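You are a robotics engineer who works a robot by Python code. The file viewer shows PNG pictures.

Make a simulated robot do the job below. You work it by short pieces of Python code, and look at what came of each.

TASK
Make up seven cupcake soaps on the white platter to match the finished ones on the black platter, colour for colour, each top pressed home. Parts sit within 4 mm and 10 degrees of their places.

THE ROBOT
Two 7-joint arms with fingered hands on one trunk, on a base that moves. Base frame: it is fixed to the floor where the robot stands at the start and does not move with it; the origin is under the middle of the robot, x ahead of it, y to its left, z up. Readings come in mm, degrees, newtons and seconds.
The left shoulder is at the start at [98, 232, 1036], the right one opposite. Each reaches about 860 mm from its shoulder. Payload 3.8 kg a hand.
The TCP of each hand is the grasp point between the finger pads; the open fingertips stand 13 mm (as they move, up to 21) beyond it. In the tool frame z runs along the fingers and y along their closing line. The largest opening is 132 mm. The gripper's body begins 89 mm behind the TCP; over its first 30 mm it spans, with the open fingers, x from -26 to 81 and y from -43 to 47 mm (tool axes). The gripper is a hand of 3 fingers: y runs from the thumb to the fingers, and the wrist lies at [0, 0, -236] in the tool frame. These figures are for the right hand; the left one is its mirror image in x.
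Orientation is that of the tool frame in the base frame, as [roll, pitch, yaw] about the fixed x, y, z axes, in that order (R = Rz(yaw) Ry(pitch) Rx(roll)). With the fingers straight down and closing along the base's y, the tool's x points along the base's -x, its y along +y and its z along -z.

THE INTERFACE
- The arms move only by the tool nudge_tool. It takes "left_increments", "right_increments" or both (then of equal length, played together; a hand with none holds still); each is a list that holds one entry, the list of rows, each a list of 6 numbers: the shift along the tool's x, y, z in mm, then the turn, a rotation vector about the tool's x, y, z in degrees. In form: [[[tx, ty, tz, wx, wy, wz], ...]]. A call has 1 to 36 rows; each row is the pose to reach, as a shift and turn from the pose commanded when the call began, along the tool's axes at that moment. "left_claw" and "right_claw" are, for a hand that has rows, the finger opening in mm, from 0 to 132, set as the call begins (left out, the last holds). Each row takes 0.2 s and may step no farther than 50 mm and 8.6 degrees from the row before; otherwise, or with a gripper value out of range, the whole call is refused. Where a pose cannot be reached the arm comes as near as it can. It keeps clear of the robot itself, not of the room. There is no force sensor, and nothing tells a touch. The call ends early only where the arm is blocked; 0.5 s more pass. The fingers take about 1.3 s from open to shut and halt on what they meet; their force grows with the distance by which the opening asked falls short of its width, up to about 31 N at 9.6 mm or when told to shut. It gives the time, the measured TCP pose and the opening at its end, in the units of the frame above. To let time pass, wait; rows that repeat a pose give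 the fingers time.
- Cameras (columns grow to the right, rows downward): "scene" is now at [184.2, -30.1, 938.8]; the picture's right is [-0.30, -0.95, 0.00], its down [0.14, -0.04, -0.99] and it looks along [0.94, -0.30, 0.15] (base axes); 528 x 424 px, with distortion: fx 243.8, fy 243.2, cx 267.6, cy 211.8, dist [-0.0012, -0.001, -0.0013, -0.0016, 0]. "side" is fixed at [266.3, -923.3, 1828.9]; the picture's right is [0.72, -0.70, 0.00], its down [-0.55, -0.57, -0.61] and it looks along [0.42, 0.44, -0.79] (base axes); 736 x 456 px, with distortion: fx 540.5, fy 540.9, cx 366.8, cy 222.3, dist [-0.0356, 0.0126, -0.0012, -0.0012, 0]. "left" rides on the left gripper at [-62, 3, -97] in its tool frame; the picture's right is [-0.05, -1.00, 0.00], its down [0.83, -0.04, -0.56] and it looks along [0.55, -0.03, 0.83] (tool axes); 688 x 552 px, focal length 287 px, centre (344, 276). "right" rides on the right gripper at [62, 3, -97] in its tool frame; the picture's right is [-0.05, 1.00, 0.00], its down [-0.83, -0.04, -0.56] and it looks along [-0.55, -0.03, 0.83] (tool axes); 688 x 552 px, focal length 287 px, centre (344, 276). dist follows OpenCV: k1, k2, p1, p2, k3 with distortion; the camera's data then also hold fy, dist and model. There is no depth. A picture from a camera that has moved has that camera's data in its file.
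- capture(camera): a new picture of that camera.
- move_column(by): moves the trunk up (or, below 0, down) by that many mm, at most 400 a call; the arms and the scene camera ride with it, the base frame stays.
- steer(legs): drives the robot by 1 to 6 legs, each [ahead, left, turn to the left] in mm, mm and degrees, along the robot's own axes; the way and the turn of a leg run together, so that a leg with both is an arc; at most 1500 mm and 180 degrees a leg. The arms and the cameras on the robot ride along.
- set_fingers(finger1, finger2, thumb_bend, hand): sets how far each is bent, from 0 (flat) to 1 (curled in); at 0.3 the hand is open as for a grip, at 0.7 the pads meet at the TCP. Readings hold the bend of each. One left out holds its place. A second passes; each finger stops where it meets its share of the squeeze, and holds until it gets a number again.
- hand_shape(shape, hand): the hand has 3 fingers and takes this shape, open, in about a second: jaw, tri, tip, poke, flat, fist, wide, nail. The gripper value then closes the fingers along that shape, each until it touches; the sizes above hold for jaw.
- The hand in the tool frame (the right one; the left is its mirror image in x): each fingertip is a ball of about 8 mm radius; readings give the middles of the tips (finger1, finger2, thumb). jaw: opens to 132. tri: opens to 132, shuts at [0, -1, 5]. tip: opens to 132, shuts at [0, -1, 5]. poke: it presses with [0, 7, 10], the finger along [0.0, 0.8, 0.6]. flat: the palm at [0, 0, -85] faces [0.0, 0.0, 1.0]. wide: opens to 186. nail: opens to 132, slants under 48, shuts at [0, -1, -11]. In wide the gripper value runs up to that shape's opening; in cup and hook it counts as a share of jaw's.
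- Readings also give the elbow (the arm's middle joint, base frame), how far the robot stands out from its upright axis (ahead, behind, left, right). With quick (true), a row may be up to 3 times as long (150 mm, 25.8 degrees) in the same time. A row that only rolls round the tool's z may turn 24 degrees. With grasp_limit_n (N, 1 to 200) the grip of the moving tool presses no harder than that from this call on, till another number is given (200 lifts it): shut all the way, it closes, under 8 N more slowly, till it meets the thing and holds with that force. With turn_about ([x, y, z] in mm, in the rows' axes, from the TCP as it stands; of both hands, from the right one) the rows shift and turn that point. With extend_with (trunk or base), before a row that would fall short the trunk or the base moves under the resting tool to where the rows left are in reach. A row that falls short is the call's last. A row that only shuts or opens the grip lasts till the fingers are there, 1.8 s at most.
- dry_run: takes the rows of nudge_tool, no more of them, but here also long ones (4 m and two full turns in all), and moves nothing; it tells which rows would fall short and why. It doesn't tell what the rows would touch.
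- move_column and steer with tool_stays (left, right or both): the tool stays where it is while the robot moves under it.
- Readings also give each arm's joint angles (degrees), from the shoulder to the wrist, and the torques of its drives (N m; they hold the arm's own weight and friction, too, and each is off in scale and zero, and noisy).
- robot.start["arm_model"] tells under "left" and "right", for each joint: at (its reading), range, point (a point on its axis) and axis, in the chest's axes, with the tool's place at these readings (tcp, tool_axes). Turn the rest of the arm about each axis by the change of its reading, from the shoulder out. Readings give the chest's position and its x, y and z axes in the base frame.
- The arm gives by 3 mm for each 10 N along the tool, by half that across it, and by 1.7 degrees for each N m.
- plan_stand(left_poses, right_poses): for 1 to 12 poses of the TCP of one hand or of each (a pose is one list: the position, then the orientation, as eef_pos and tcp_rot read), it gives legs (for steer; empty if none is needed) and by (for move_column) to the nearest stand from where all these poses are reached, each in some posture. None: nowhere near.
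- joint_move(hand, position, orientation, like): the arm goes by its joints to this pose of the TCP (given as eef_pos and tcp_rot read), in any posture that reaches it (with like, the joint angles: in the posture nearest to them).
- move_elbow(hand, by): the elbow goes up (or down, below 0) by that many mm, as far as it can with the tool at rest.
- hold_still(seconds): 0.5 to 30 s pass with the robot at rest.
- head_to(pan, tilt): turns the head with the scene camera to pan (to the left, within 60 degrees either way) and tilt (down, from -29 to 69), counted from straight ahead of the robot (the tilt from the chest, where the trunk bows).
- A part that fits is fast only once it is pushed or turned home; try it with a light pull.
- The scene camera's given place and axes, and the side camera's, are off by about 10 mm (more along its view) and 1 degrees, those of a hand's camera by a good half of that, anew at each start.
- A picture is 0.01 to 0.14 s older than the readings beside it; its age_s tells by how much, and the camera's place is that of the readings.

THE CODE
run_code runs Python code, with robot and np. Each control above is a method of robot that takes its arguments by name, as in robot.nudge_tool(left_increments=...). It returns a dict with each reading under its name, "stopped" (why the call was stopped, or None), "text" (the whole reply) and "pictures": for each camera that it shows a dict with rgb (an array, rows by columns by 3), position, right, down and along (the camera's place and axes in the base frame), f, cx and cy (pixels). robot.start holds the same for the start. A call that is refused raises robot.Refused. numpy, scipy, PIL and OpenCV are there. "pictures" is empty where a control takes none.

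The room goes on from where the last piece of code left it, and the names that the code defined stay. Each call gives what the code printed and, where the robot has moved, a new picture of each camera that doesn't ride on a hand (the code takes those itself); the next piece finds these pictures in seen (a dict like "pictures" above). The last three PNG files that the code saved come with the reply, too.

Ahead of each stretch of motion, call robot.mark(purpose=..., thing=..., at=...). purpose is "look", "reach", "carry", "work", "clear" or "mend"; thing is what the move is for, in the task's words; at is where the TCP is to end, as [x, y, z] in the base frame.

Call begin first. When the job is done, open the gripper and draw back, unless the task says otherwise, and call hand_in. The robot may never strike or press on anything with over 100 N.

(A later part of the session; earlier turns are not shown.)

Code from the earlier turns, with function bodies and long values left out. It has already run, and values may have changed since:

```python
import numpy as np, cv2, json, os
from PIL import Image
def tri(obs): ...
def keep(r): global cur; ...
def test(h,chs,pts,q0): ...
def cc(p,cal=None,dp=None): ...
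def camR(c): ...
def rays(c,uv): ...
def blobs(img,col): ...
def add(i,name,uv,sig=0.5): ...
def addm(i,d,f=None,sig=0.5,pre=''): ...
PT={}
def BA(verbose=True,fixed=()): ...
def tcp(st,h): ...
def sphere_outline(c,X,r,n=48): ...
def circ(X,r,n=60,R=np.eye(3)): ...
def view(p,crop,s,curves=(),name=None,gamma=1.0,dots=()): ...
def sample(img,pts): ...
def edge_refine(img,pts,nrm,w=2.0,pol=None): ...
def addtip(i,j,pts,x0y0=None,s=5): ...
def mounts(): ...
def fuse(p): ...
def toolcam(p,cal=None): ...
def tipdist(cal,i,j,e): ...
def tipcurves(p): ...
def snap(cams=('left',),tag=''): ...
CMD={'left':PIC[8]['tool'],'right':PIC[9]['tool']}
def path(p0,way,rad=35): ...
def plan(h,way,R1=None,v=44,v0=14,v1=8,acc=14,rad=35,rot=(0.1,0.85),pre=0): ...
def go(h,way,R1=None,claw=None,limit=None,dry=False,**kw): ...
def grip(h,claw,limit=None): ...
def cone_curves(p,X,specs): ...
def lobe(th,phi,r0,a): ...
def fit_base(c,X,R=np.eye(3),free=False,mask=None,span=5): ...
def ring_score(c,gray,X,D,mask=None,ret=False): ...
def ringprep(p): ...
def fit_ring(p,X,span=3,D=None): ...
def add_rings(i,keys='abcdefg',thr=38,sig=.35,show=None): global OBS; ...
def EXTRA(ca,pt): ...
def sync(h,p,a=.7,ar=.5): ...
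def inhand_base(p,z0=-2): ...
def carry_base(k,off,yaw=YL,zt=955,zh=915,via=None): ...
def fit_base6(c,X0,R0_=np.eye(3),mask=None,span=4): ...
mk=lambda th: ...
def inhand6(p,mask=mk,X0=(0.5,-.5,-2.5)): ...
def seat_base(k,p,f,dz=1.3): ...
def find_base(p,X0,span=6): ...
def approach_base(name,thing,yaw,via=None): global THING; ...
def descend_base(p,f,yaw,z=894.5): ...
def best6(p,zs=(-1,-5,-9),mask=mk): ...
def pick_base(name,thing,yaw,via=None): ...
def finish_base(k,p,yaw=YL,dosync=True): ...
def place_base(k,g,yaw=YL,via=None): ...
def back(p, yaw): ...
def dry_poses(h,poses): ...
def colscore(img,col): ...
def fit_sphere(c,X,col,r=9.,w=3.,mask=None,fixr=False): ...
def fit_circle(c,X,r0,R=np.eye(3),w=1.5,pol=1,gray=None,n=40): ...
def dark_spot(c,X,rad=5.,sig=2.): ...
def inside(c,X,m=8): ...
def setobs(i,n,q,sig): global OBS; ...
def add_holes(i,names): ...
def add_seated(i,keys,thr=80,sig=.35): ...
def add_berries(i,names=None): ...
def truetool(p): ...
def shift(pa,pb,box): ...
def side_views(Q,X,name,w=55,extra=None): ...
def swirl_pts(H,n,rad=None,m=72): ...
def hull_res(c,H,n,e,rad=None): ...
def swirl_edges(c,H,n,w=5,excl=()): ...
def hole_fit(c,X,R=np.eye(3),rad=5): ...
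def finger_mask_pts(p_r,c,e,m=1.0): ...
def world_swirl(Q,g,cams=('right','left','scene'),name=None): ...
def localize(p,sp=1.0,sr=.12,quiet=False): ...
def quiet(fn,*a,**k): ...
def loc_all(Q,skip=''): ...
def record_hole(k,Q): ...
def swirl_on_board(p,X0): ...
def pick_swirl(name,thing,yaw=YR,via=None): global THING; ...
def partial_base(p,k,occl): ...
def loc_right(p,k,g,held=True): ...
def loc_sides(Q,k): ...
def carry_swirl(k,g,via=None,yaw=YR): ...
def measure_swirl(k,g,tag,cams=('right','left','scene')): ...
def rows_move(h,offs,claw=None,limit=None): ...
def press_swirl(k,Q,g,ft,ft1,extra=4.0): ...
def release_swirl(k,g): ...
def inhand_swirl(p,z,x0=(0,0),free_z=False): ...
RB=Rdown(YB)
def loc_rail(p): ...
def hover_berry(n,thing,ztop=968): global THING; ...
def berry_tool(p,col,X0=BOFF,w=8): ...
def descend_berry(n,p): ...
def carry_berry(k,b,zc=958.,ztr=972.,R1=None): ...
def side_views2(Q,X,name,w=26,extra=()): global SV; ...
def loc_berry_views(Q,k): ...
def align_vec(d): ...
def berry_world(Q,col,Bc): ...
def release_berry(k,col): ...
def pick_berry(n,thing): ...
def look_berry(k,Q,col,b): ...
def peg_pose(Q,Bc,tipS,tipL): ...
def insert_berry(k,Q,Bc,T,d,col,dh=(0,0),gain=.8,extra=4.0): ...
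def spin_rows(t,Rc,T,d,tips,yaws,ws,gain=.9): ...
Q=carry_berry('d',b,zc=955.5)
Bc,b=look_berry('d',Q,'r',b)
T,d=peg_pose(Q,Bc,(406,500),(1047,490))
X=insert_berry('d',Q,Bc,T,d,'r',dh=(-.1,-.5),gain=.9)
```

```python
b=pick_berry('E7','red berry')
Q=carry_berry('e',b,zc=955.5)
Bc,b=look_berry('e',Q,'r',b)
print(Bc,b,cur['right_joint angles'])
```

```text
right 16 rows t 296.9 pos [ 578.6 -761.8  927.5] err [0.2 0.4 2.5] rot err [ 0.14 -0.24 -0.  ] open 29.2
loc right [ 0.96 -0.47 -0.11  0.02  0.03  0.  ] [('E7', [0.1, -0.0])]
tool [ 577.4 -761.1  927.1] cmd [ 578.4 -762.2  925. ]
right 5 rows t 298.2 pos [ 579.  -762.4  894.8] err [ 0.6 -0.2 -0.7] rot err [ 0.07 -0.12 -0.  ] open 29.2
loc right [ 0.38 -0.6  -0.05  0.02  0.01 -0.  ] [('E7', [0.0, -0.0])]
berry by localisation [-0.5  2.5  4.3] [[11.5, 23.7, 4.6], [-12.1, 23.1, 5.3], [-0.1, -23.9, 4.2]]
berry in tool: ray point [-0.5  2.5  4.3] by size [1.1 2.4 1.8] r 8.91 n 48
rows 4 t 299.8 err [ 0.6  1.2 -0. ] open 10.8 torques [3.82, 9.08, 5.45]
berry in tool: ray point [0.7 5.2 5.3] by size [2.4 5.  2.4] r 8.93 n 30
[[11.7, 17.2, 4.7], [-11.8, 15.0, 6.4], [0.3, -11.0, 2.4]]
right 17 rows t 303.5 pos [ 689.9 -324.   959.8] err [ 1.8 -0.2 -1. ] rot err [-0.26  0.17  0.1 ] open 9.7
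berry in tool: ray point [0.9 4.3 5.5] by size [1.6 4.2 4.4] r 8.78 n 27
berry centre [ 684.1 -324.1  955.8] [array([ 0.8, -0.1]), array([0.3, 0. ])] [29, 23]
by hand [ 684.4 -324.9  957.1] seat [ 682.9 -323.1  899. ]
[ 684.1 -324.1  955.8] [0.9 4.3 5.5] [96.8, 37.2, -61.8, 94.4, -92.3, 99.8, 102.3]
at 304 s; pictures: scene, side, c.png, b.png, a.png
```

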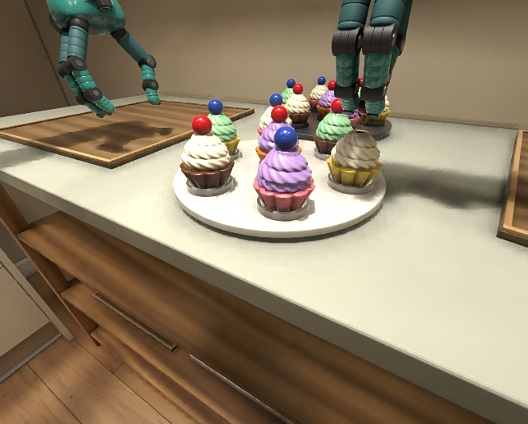

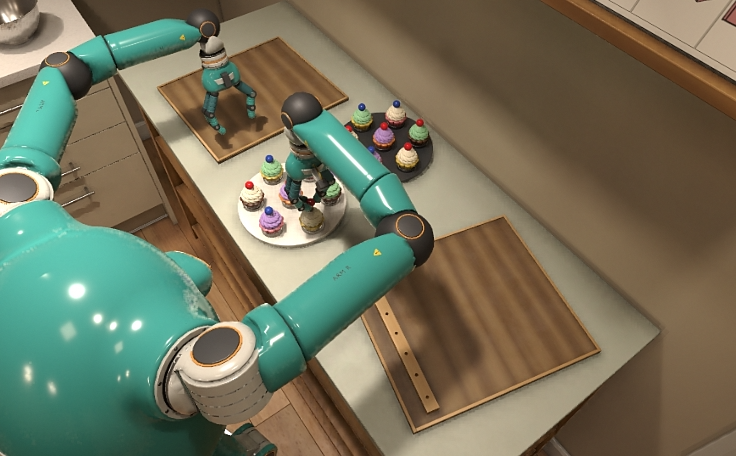

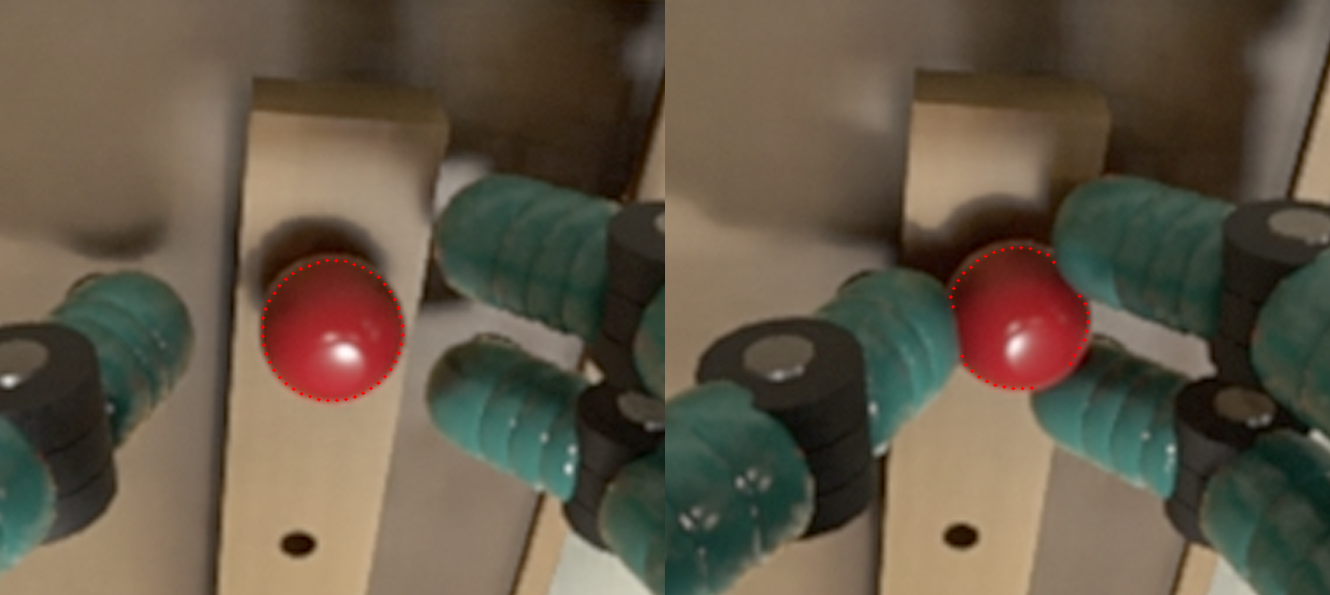

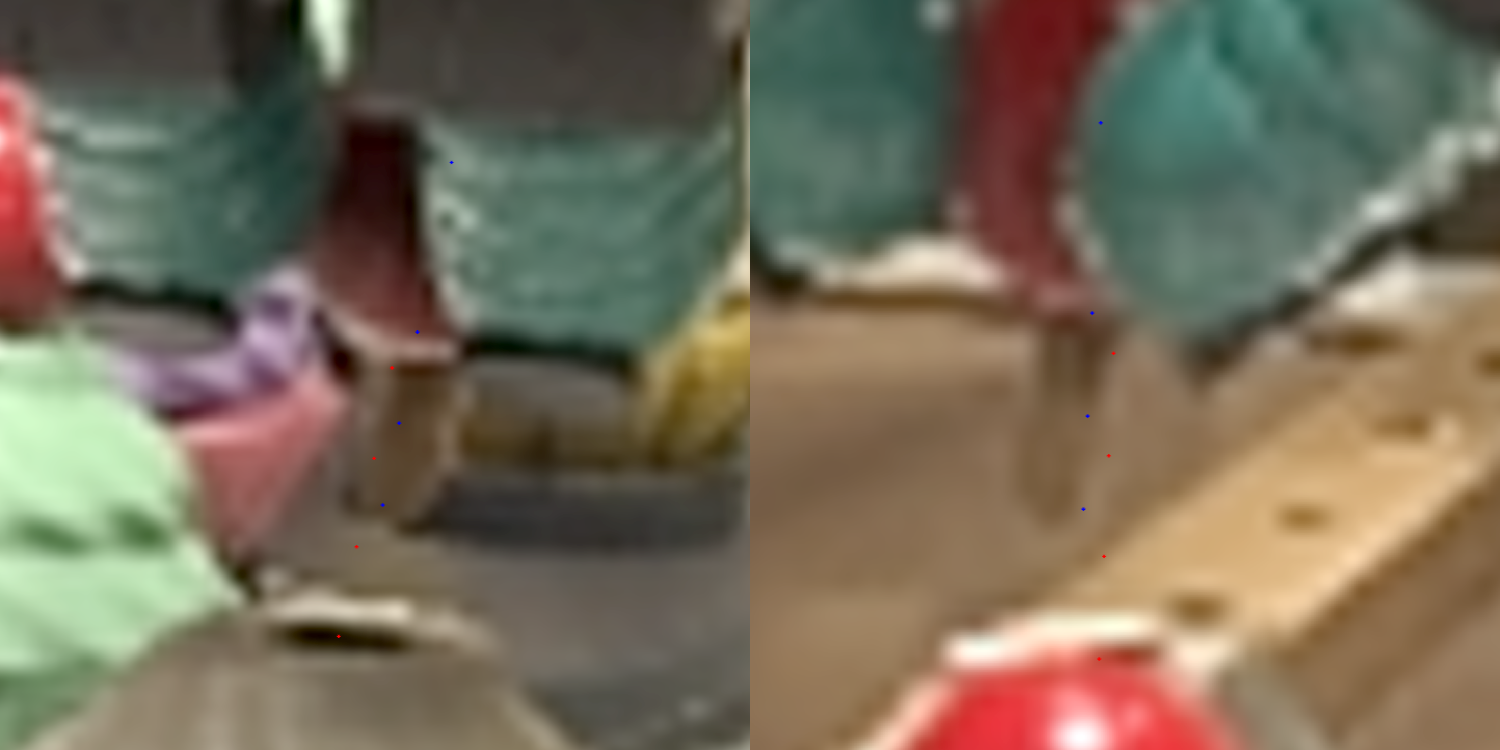

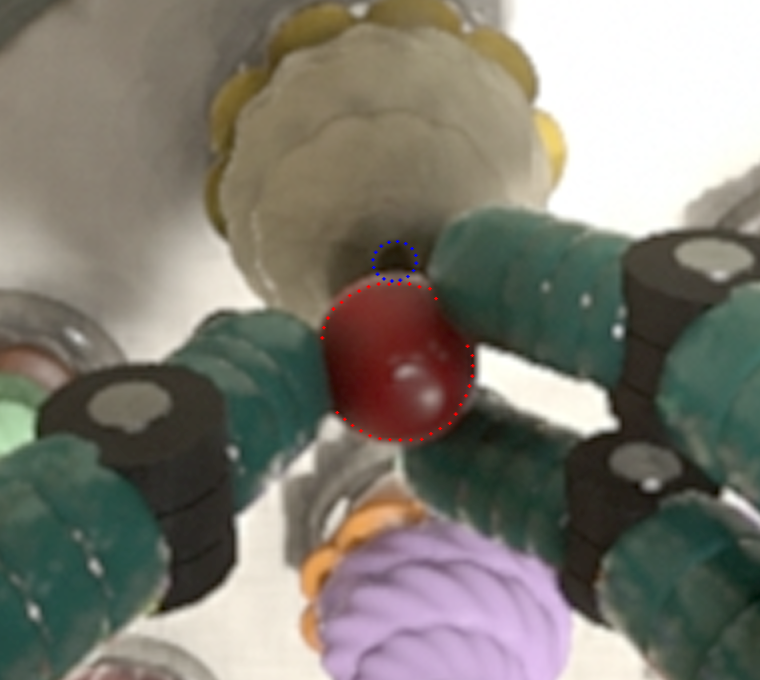

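```python
T,d=peg_pose(Q,Bc,(388,527),(1048,522))
X=insert_berry('e',Q,Bc,T,d,'r',dh=(0,-.1),gain=.9)
print(X,[l for l in cur['text'].split('\n') if 'reach' in l])
if X[2]<938.8 and np.linalg.norm((X-PT['Se'])[:2])<2.5:
    Qr=release_berry('e','r')
    side_views2(Qr,PT['Se']+[0,0,28],'a.png',w=35,extra=[np.array([np.r_[PT['Se'][:2],z] for z in (929.8,937.5,946.2)])])
```

```text
tip [ 686.  -324.7  937.6] lean [ 6.  -1.8] res [-0.   0.1  0.5 -0.2] [ 685.9 -324.8  935.9]
err [1.2 2.1 1.2] open 10.5 [11.16, 4.53, 3.59]
berry centre [ 682.9 -322.8  937.9] [array([ 0.9, -0.2]), array([ 0.3, -0. ])] [24, 23]
[ 682.9 -322.8  937.9] []
rows 2 t 306.3 err [ 1.9 -0.9 -4. ] open 24.3 torques [15.34, 4.89, 6.12]
berry centre [ 682.9 -323.5  938.1] [array([ 0.3, -0.1]), array([ 0.1, -0. ])] [42, 28]
DONE e [ 682.9 -323.5  938.1] off [ 0.  -0.4]
at 306 s; pictures: scene, side, b.png, a.png
```

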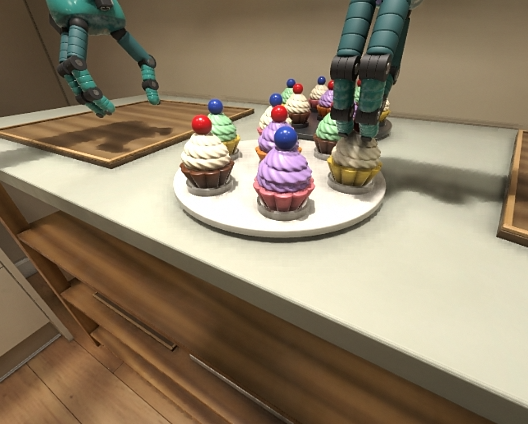

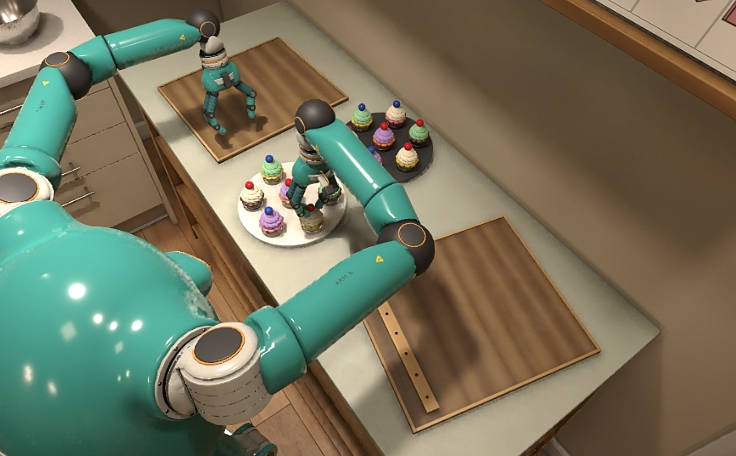

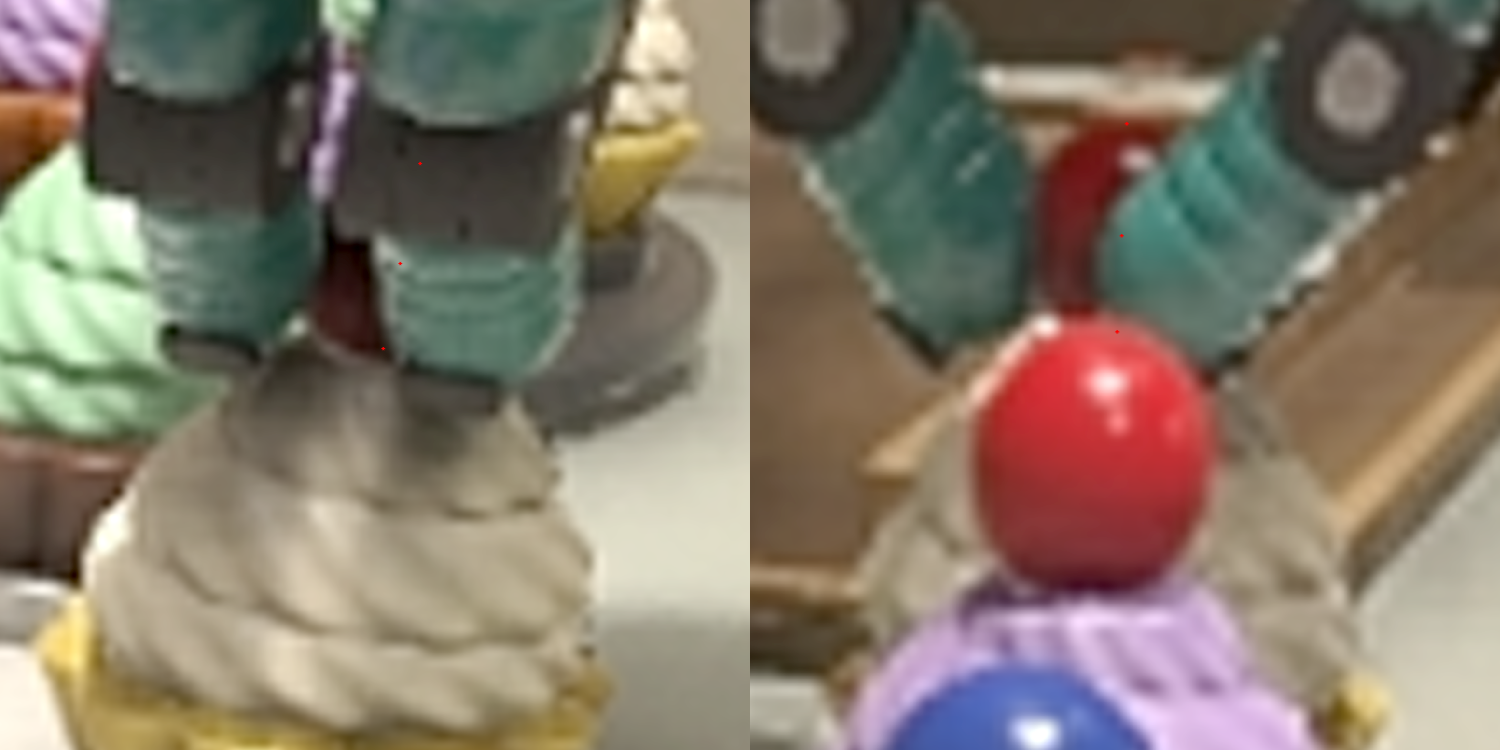

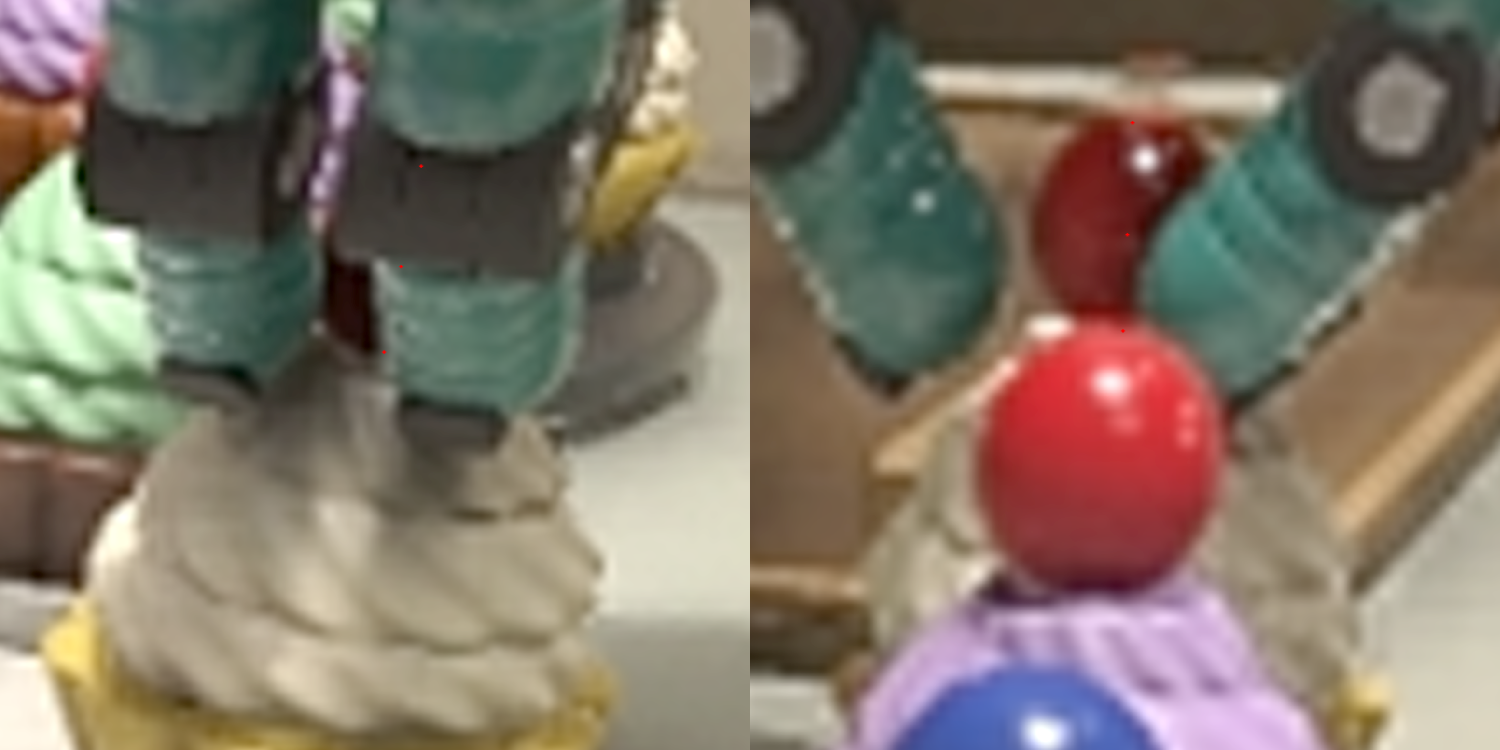

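```python
p0=CMD['right'][0]; XE=[655.,-500.,1005.]
robot.mark(purpose='clear',thing='cupcake soaps on the white platter',at=XE)
r=go('right',[[p0[0],p0[1],990],XE],RB,claw=70,rad=20,v0=12,v1=10,rot=(.3,.9))
print(r['stopped'])
F=snap(('right','scene','left','side'),'final')
for k in F: print(k,F[k]['rgb'].shape)
Image.fromarray(np.hstack([F['right']['rgb'],F['left']['rgb'][::-1,::-1]])).save('a.png')
view(F['scene'],(160,60,410,250),5,[],'b.png',gamma=.9)
view(F['side'],(225,90,445,255),6,[],'c.png',gamma=.9)
```

```text
right 8 rows t 308.3 pos [ 655.2 -500.2 1002.7] err [ 0.2 -0.2 -2.3] rot err [ 0.22  0.04 -0.1 ] open 69.7
None
right (552, 688, 3)
scene (424, 528, 3)
left (552, 688, 3)
side (456, 736, 3)
at 308 s; pictures: scene, side, a.png, b.png, c.png
```

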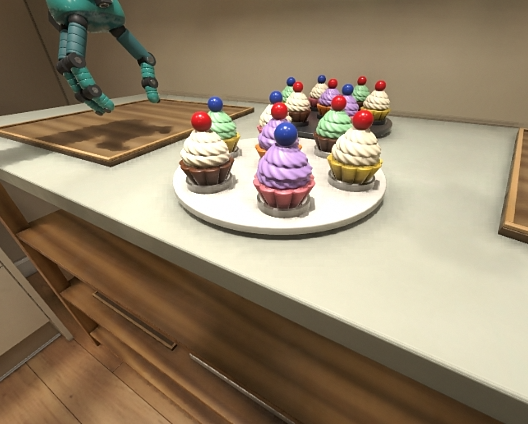

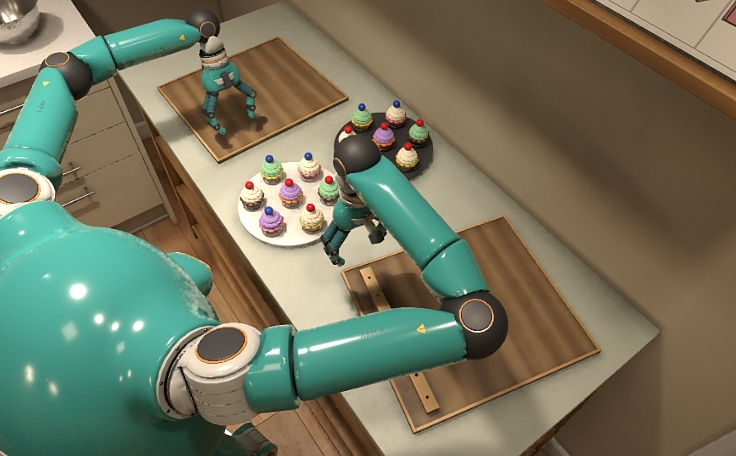

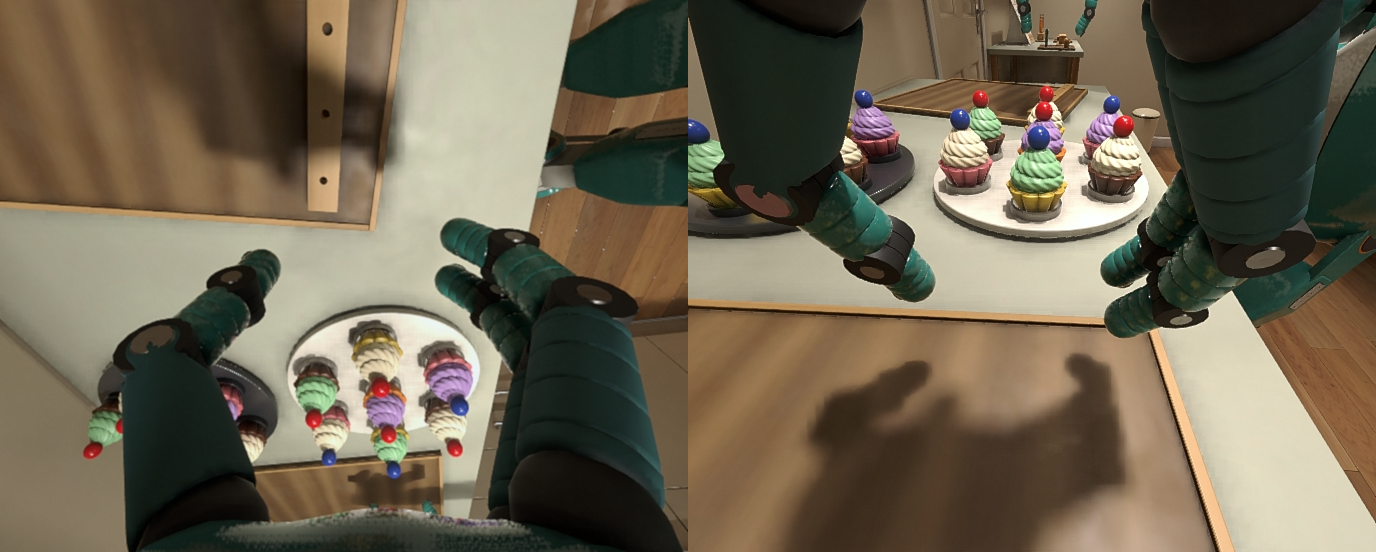

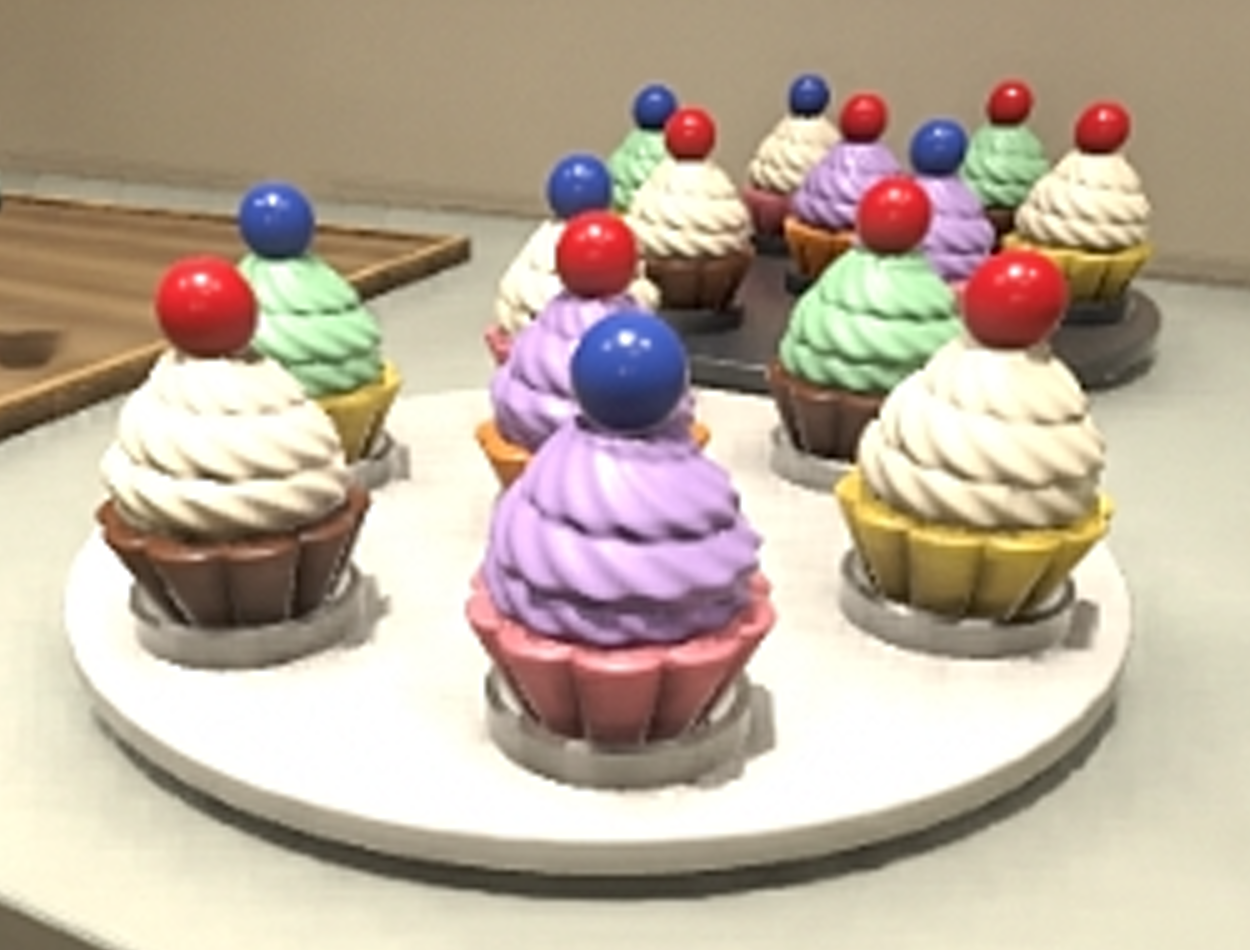

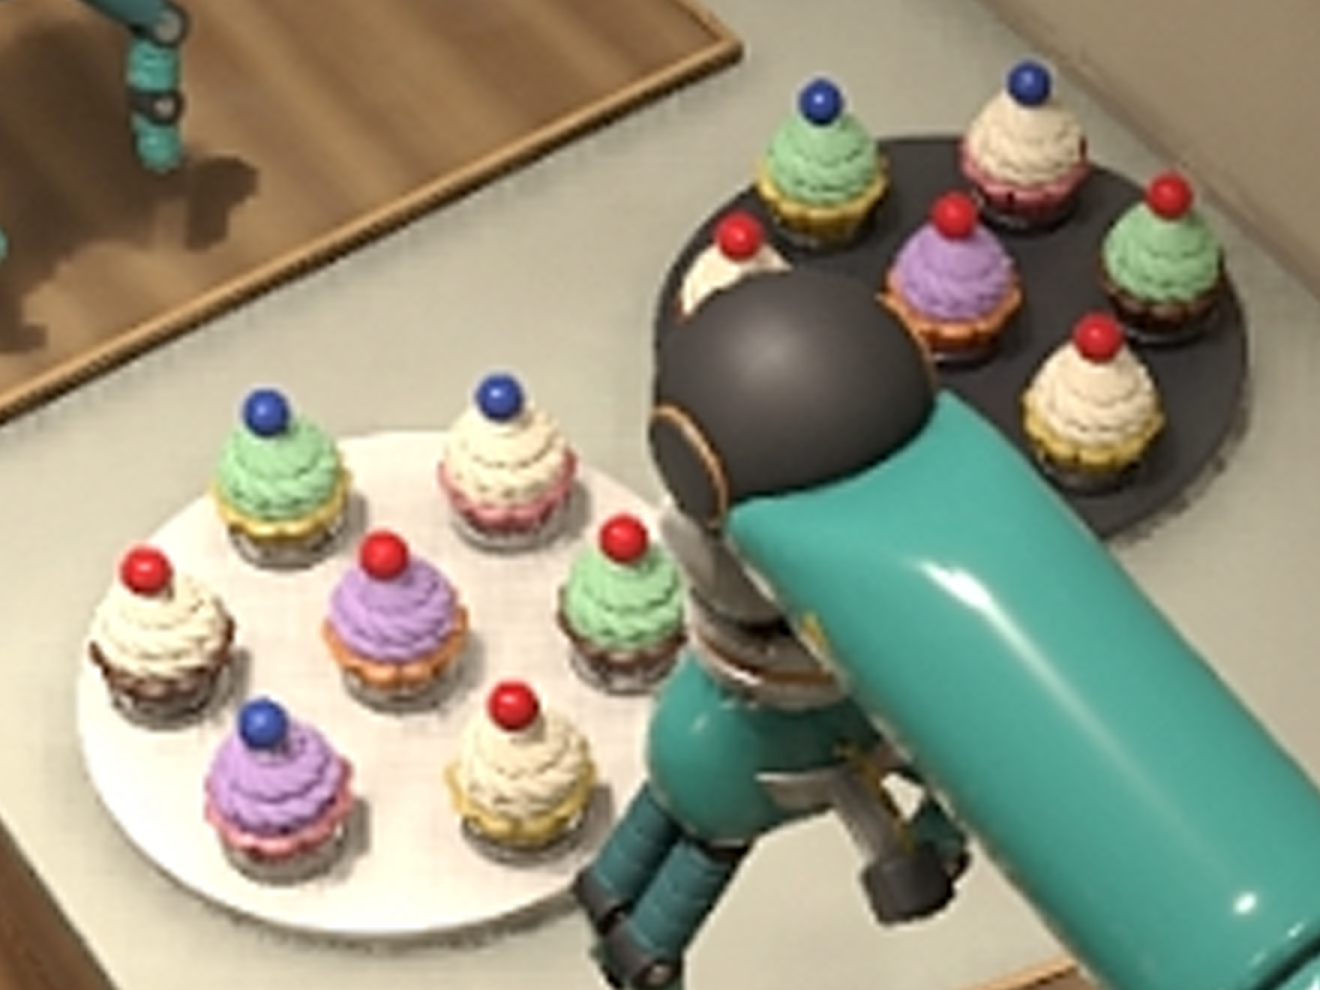

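```python
COLS=dict(a='b',b='b',c='r',d='r',e='r',f='b',g='r')
try: quiet(loc_berry_views,F,'c')
except Exception as e: print('loc',e)
for k,col in COLS.items():
    X0=np.r_[PT['S'+k][:2],937.6]; ob=[]; ns=[]
    for cam in ('scene','left','right'):
        c=cc(F[cam]); f=fit_sphere(c,X0,col,8.6,w=3,fixr=True)
        if f and f['n']>=20: ob.append((c,f['q'])); ns.append((cam,f['n']))
    if len(ob)>=2:
        X,e=tri(ob); print(k,col,'off xy',np.round((X-X0)[:2],1),'z',round(X[2],1),ns,np.round(np.abs(np.array(e)).max(),1))
    else: print(k,'few',ns)
L=F['left']; im=view(L,(200,300,540,480),4.2,[],gamma=.85); Image.fromarray(im[::-1,::-1]).save('a.png')
print(cur['left_opening'],cur['right_opening'],cur['left_eef_pos'],cur['right_eef_pos'])
```

```text
a b off xy [-0.3  0.3] z 938.5 [('scene', 48), ('left', 48), ('right', 40)] 0.8
b b off xy [-0.2 -0.7] z 938.4 [('scene', 36), ('left', 47), ('right', 39)] 0.2
c r off xy [-0.3 -0.5] z 937.9 [('scene', 41), ('left', 42), ('right', 48)] 0.2
d r off xy [-0.7 -1. ] z 938.1 [('scene', 48), ('left', 46), ('right', 47)] 0.1
e r off xy [-0.2 -0.4] z 938.1 [('scene', 46), ('left', 37), ('right', 47)] 0.5
f b off xy [-0.6 -0.6] z 938.2 [('scene', 33), ('left', 48), ('right', 39)] 0.5
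g r off xy [-0.3 -1.1] z 937.9 [('scene', 48), ('left', 46), ('right', 48)] 0.5
69.1 69.7 [731.6, 16.9, 933.4] [655.2, -500.2, 1002.7]
at 308 s; pictures: a.png
```

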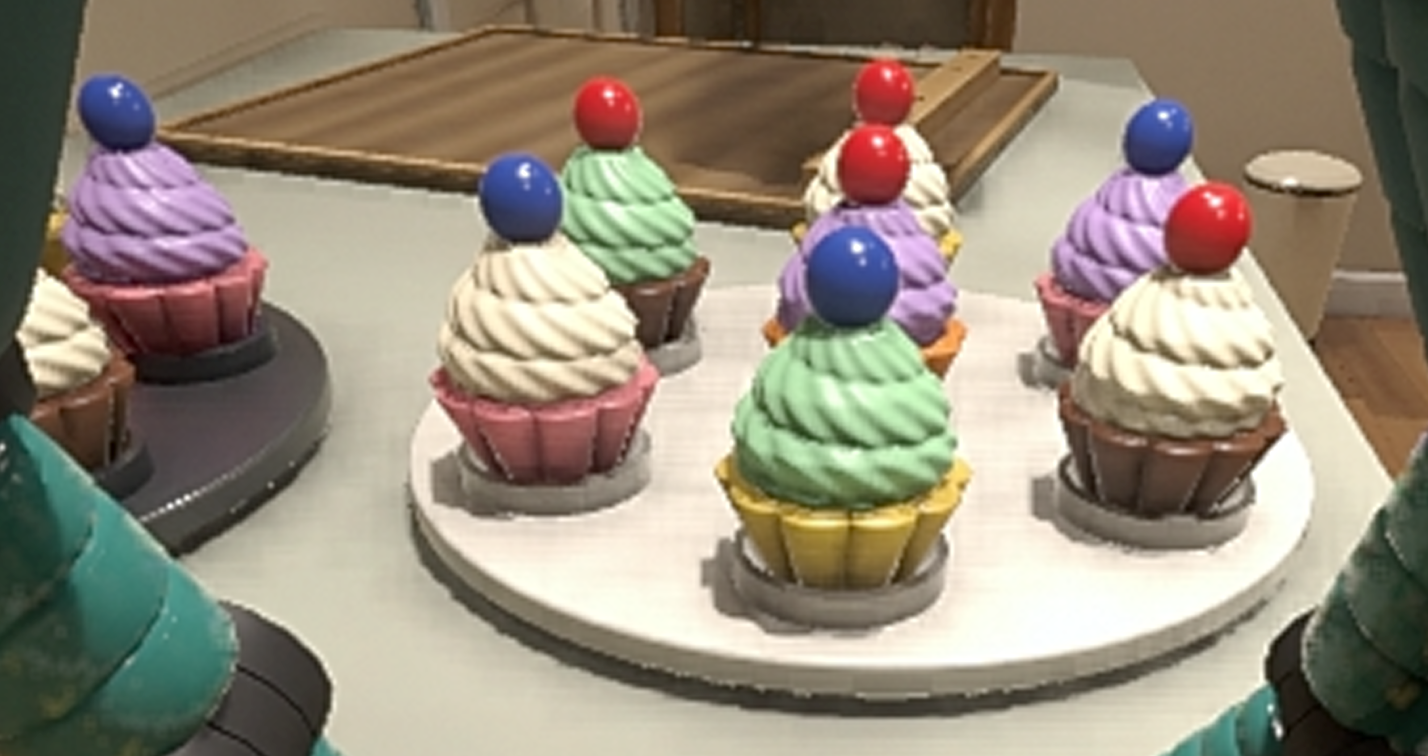

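Request:
hand_in()

```text
Handed in.
```

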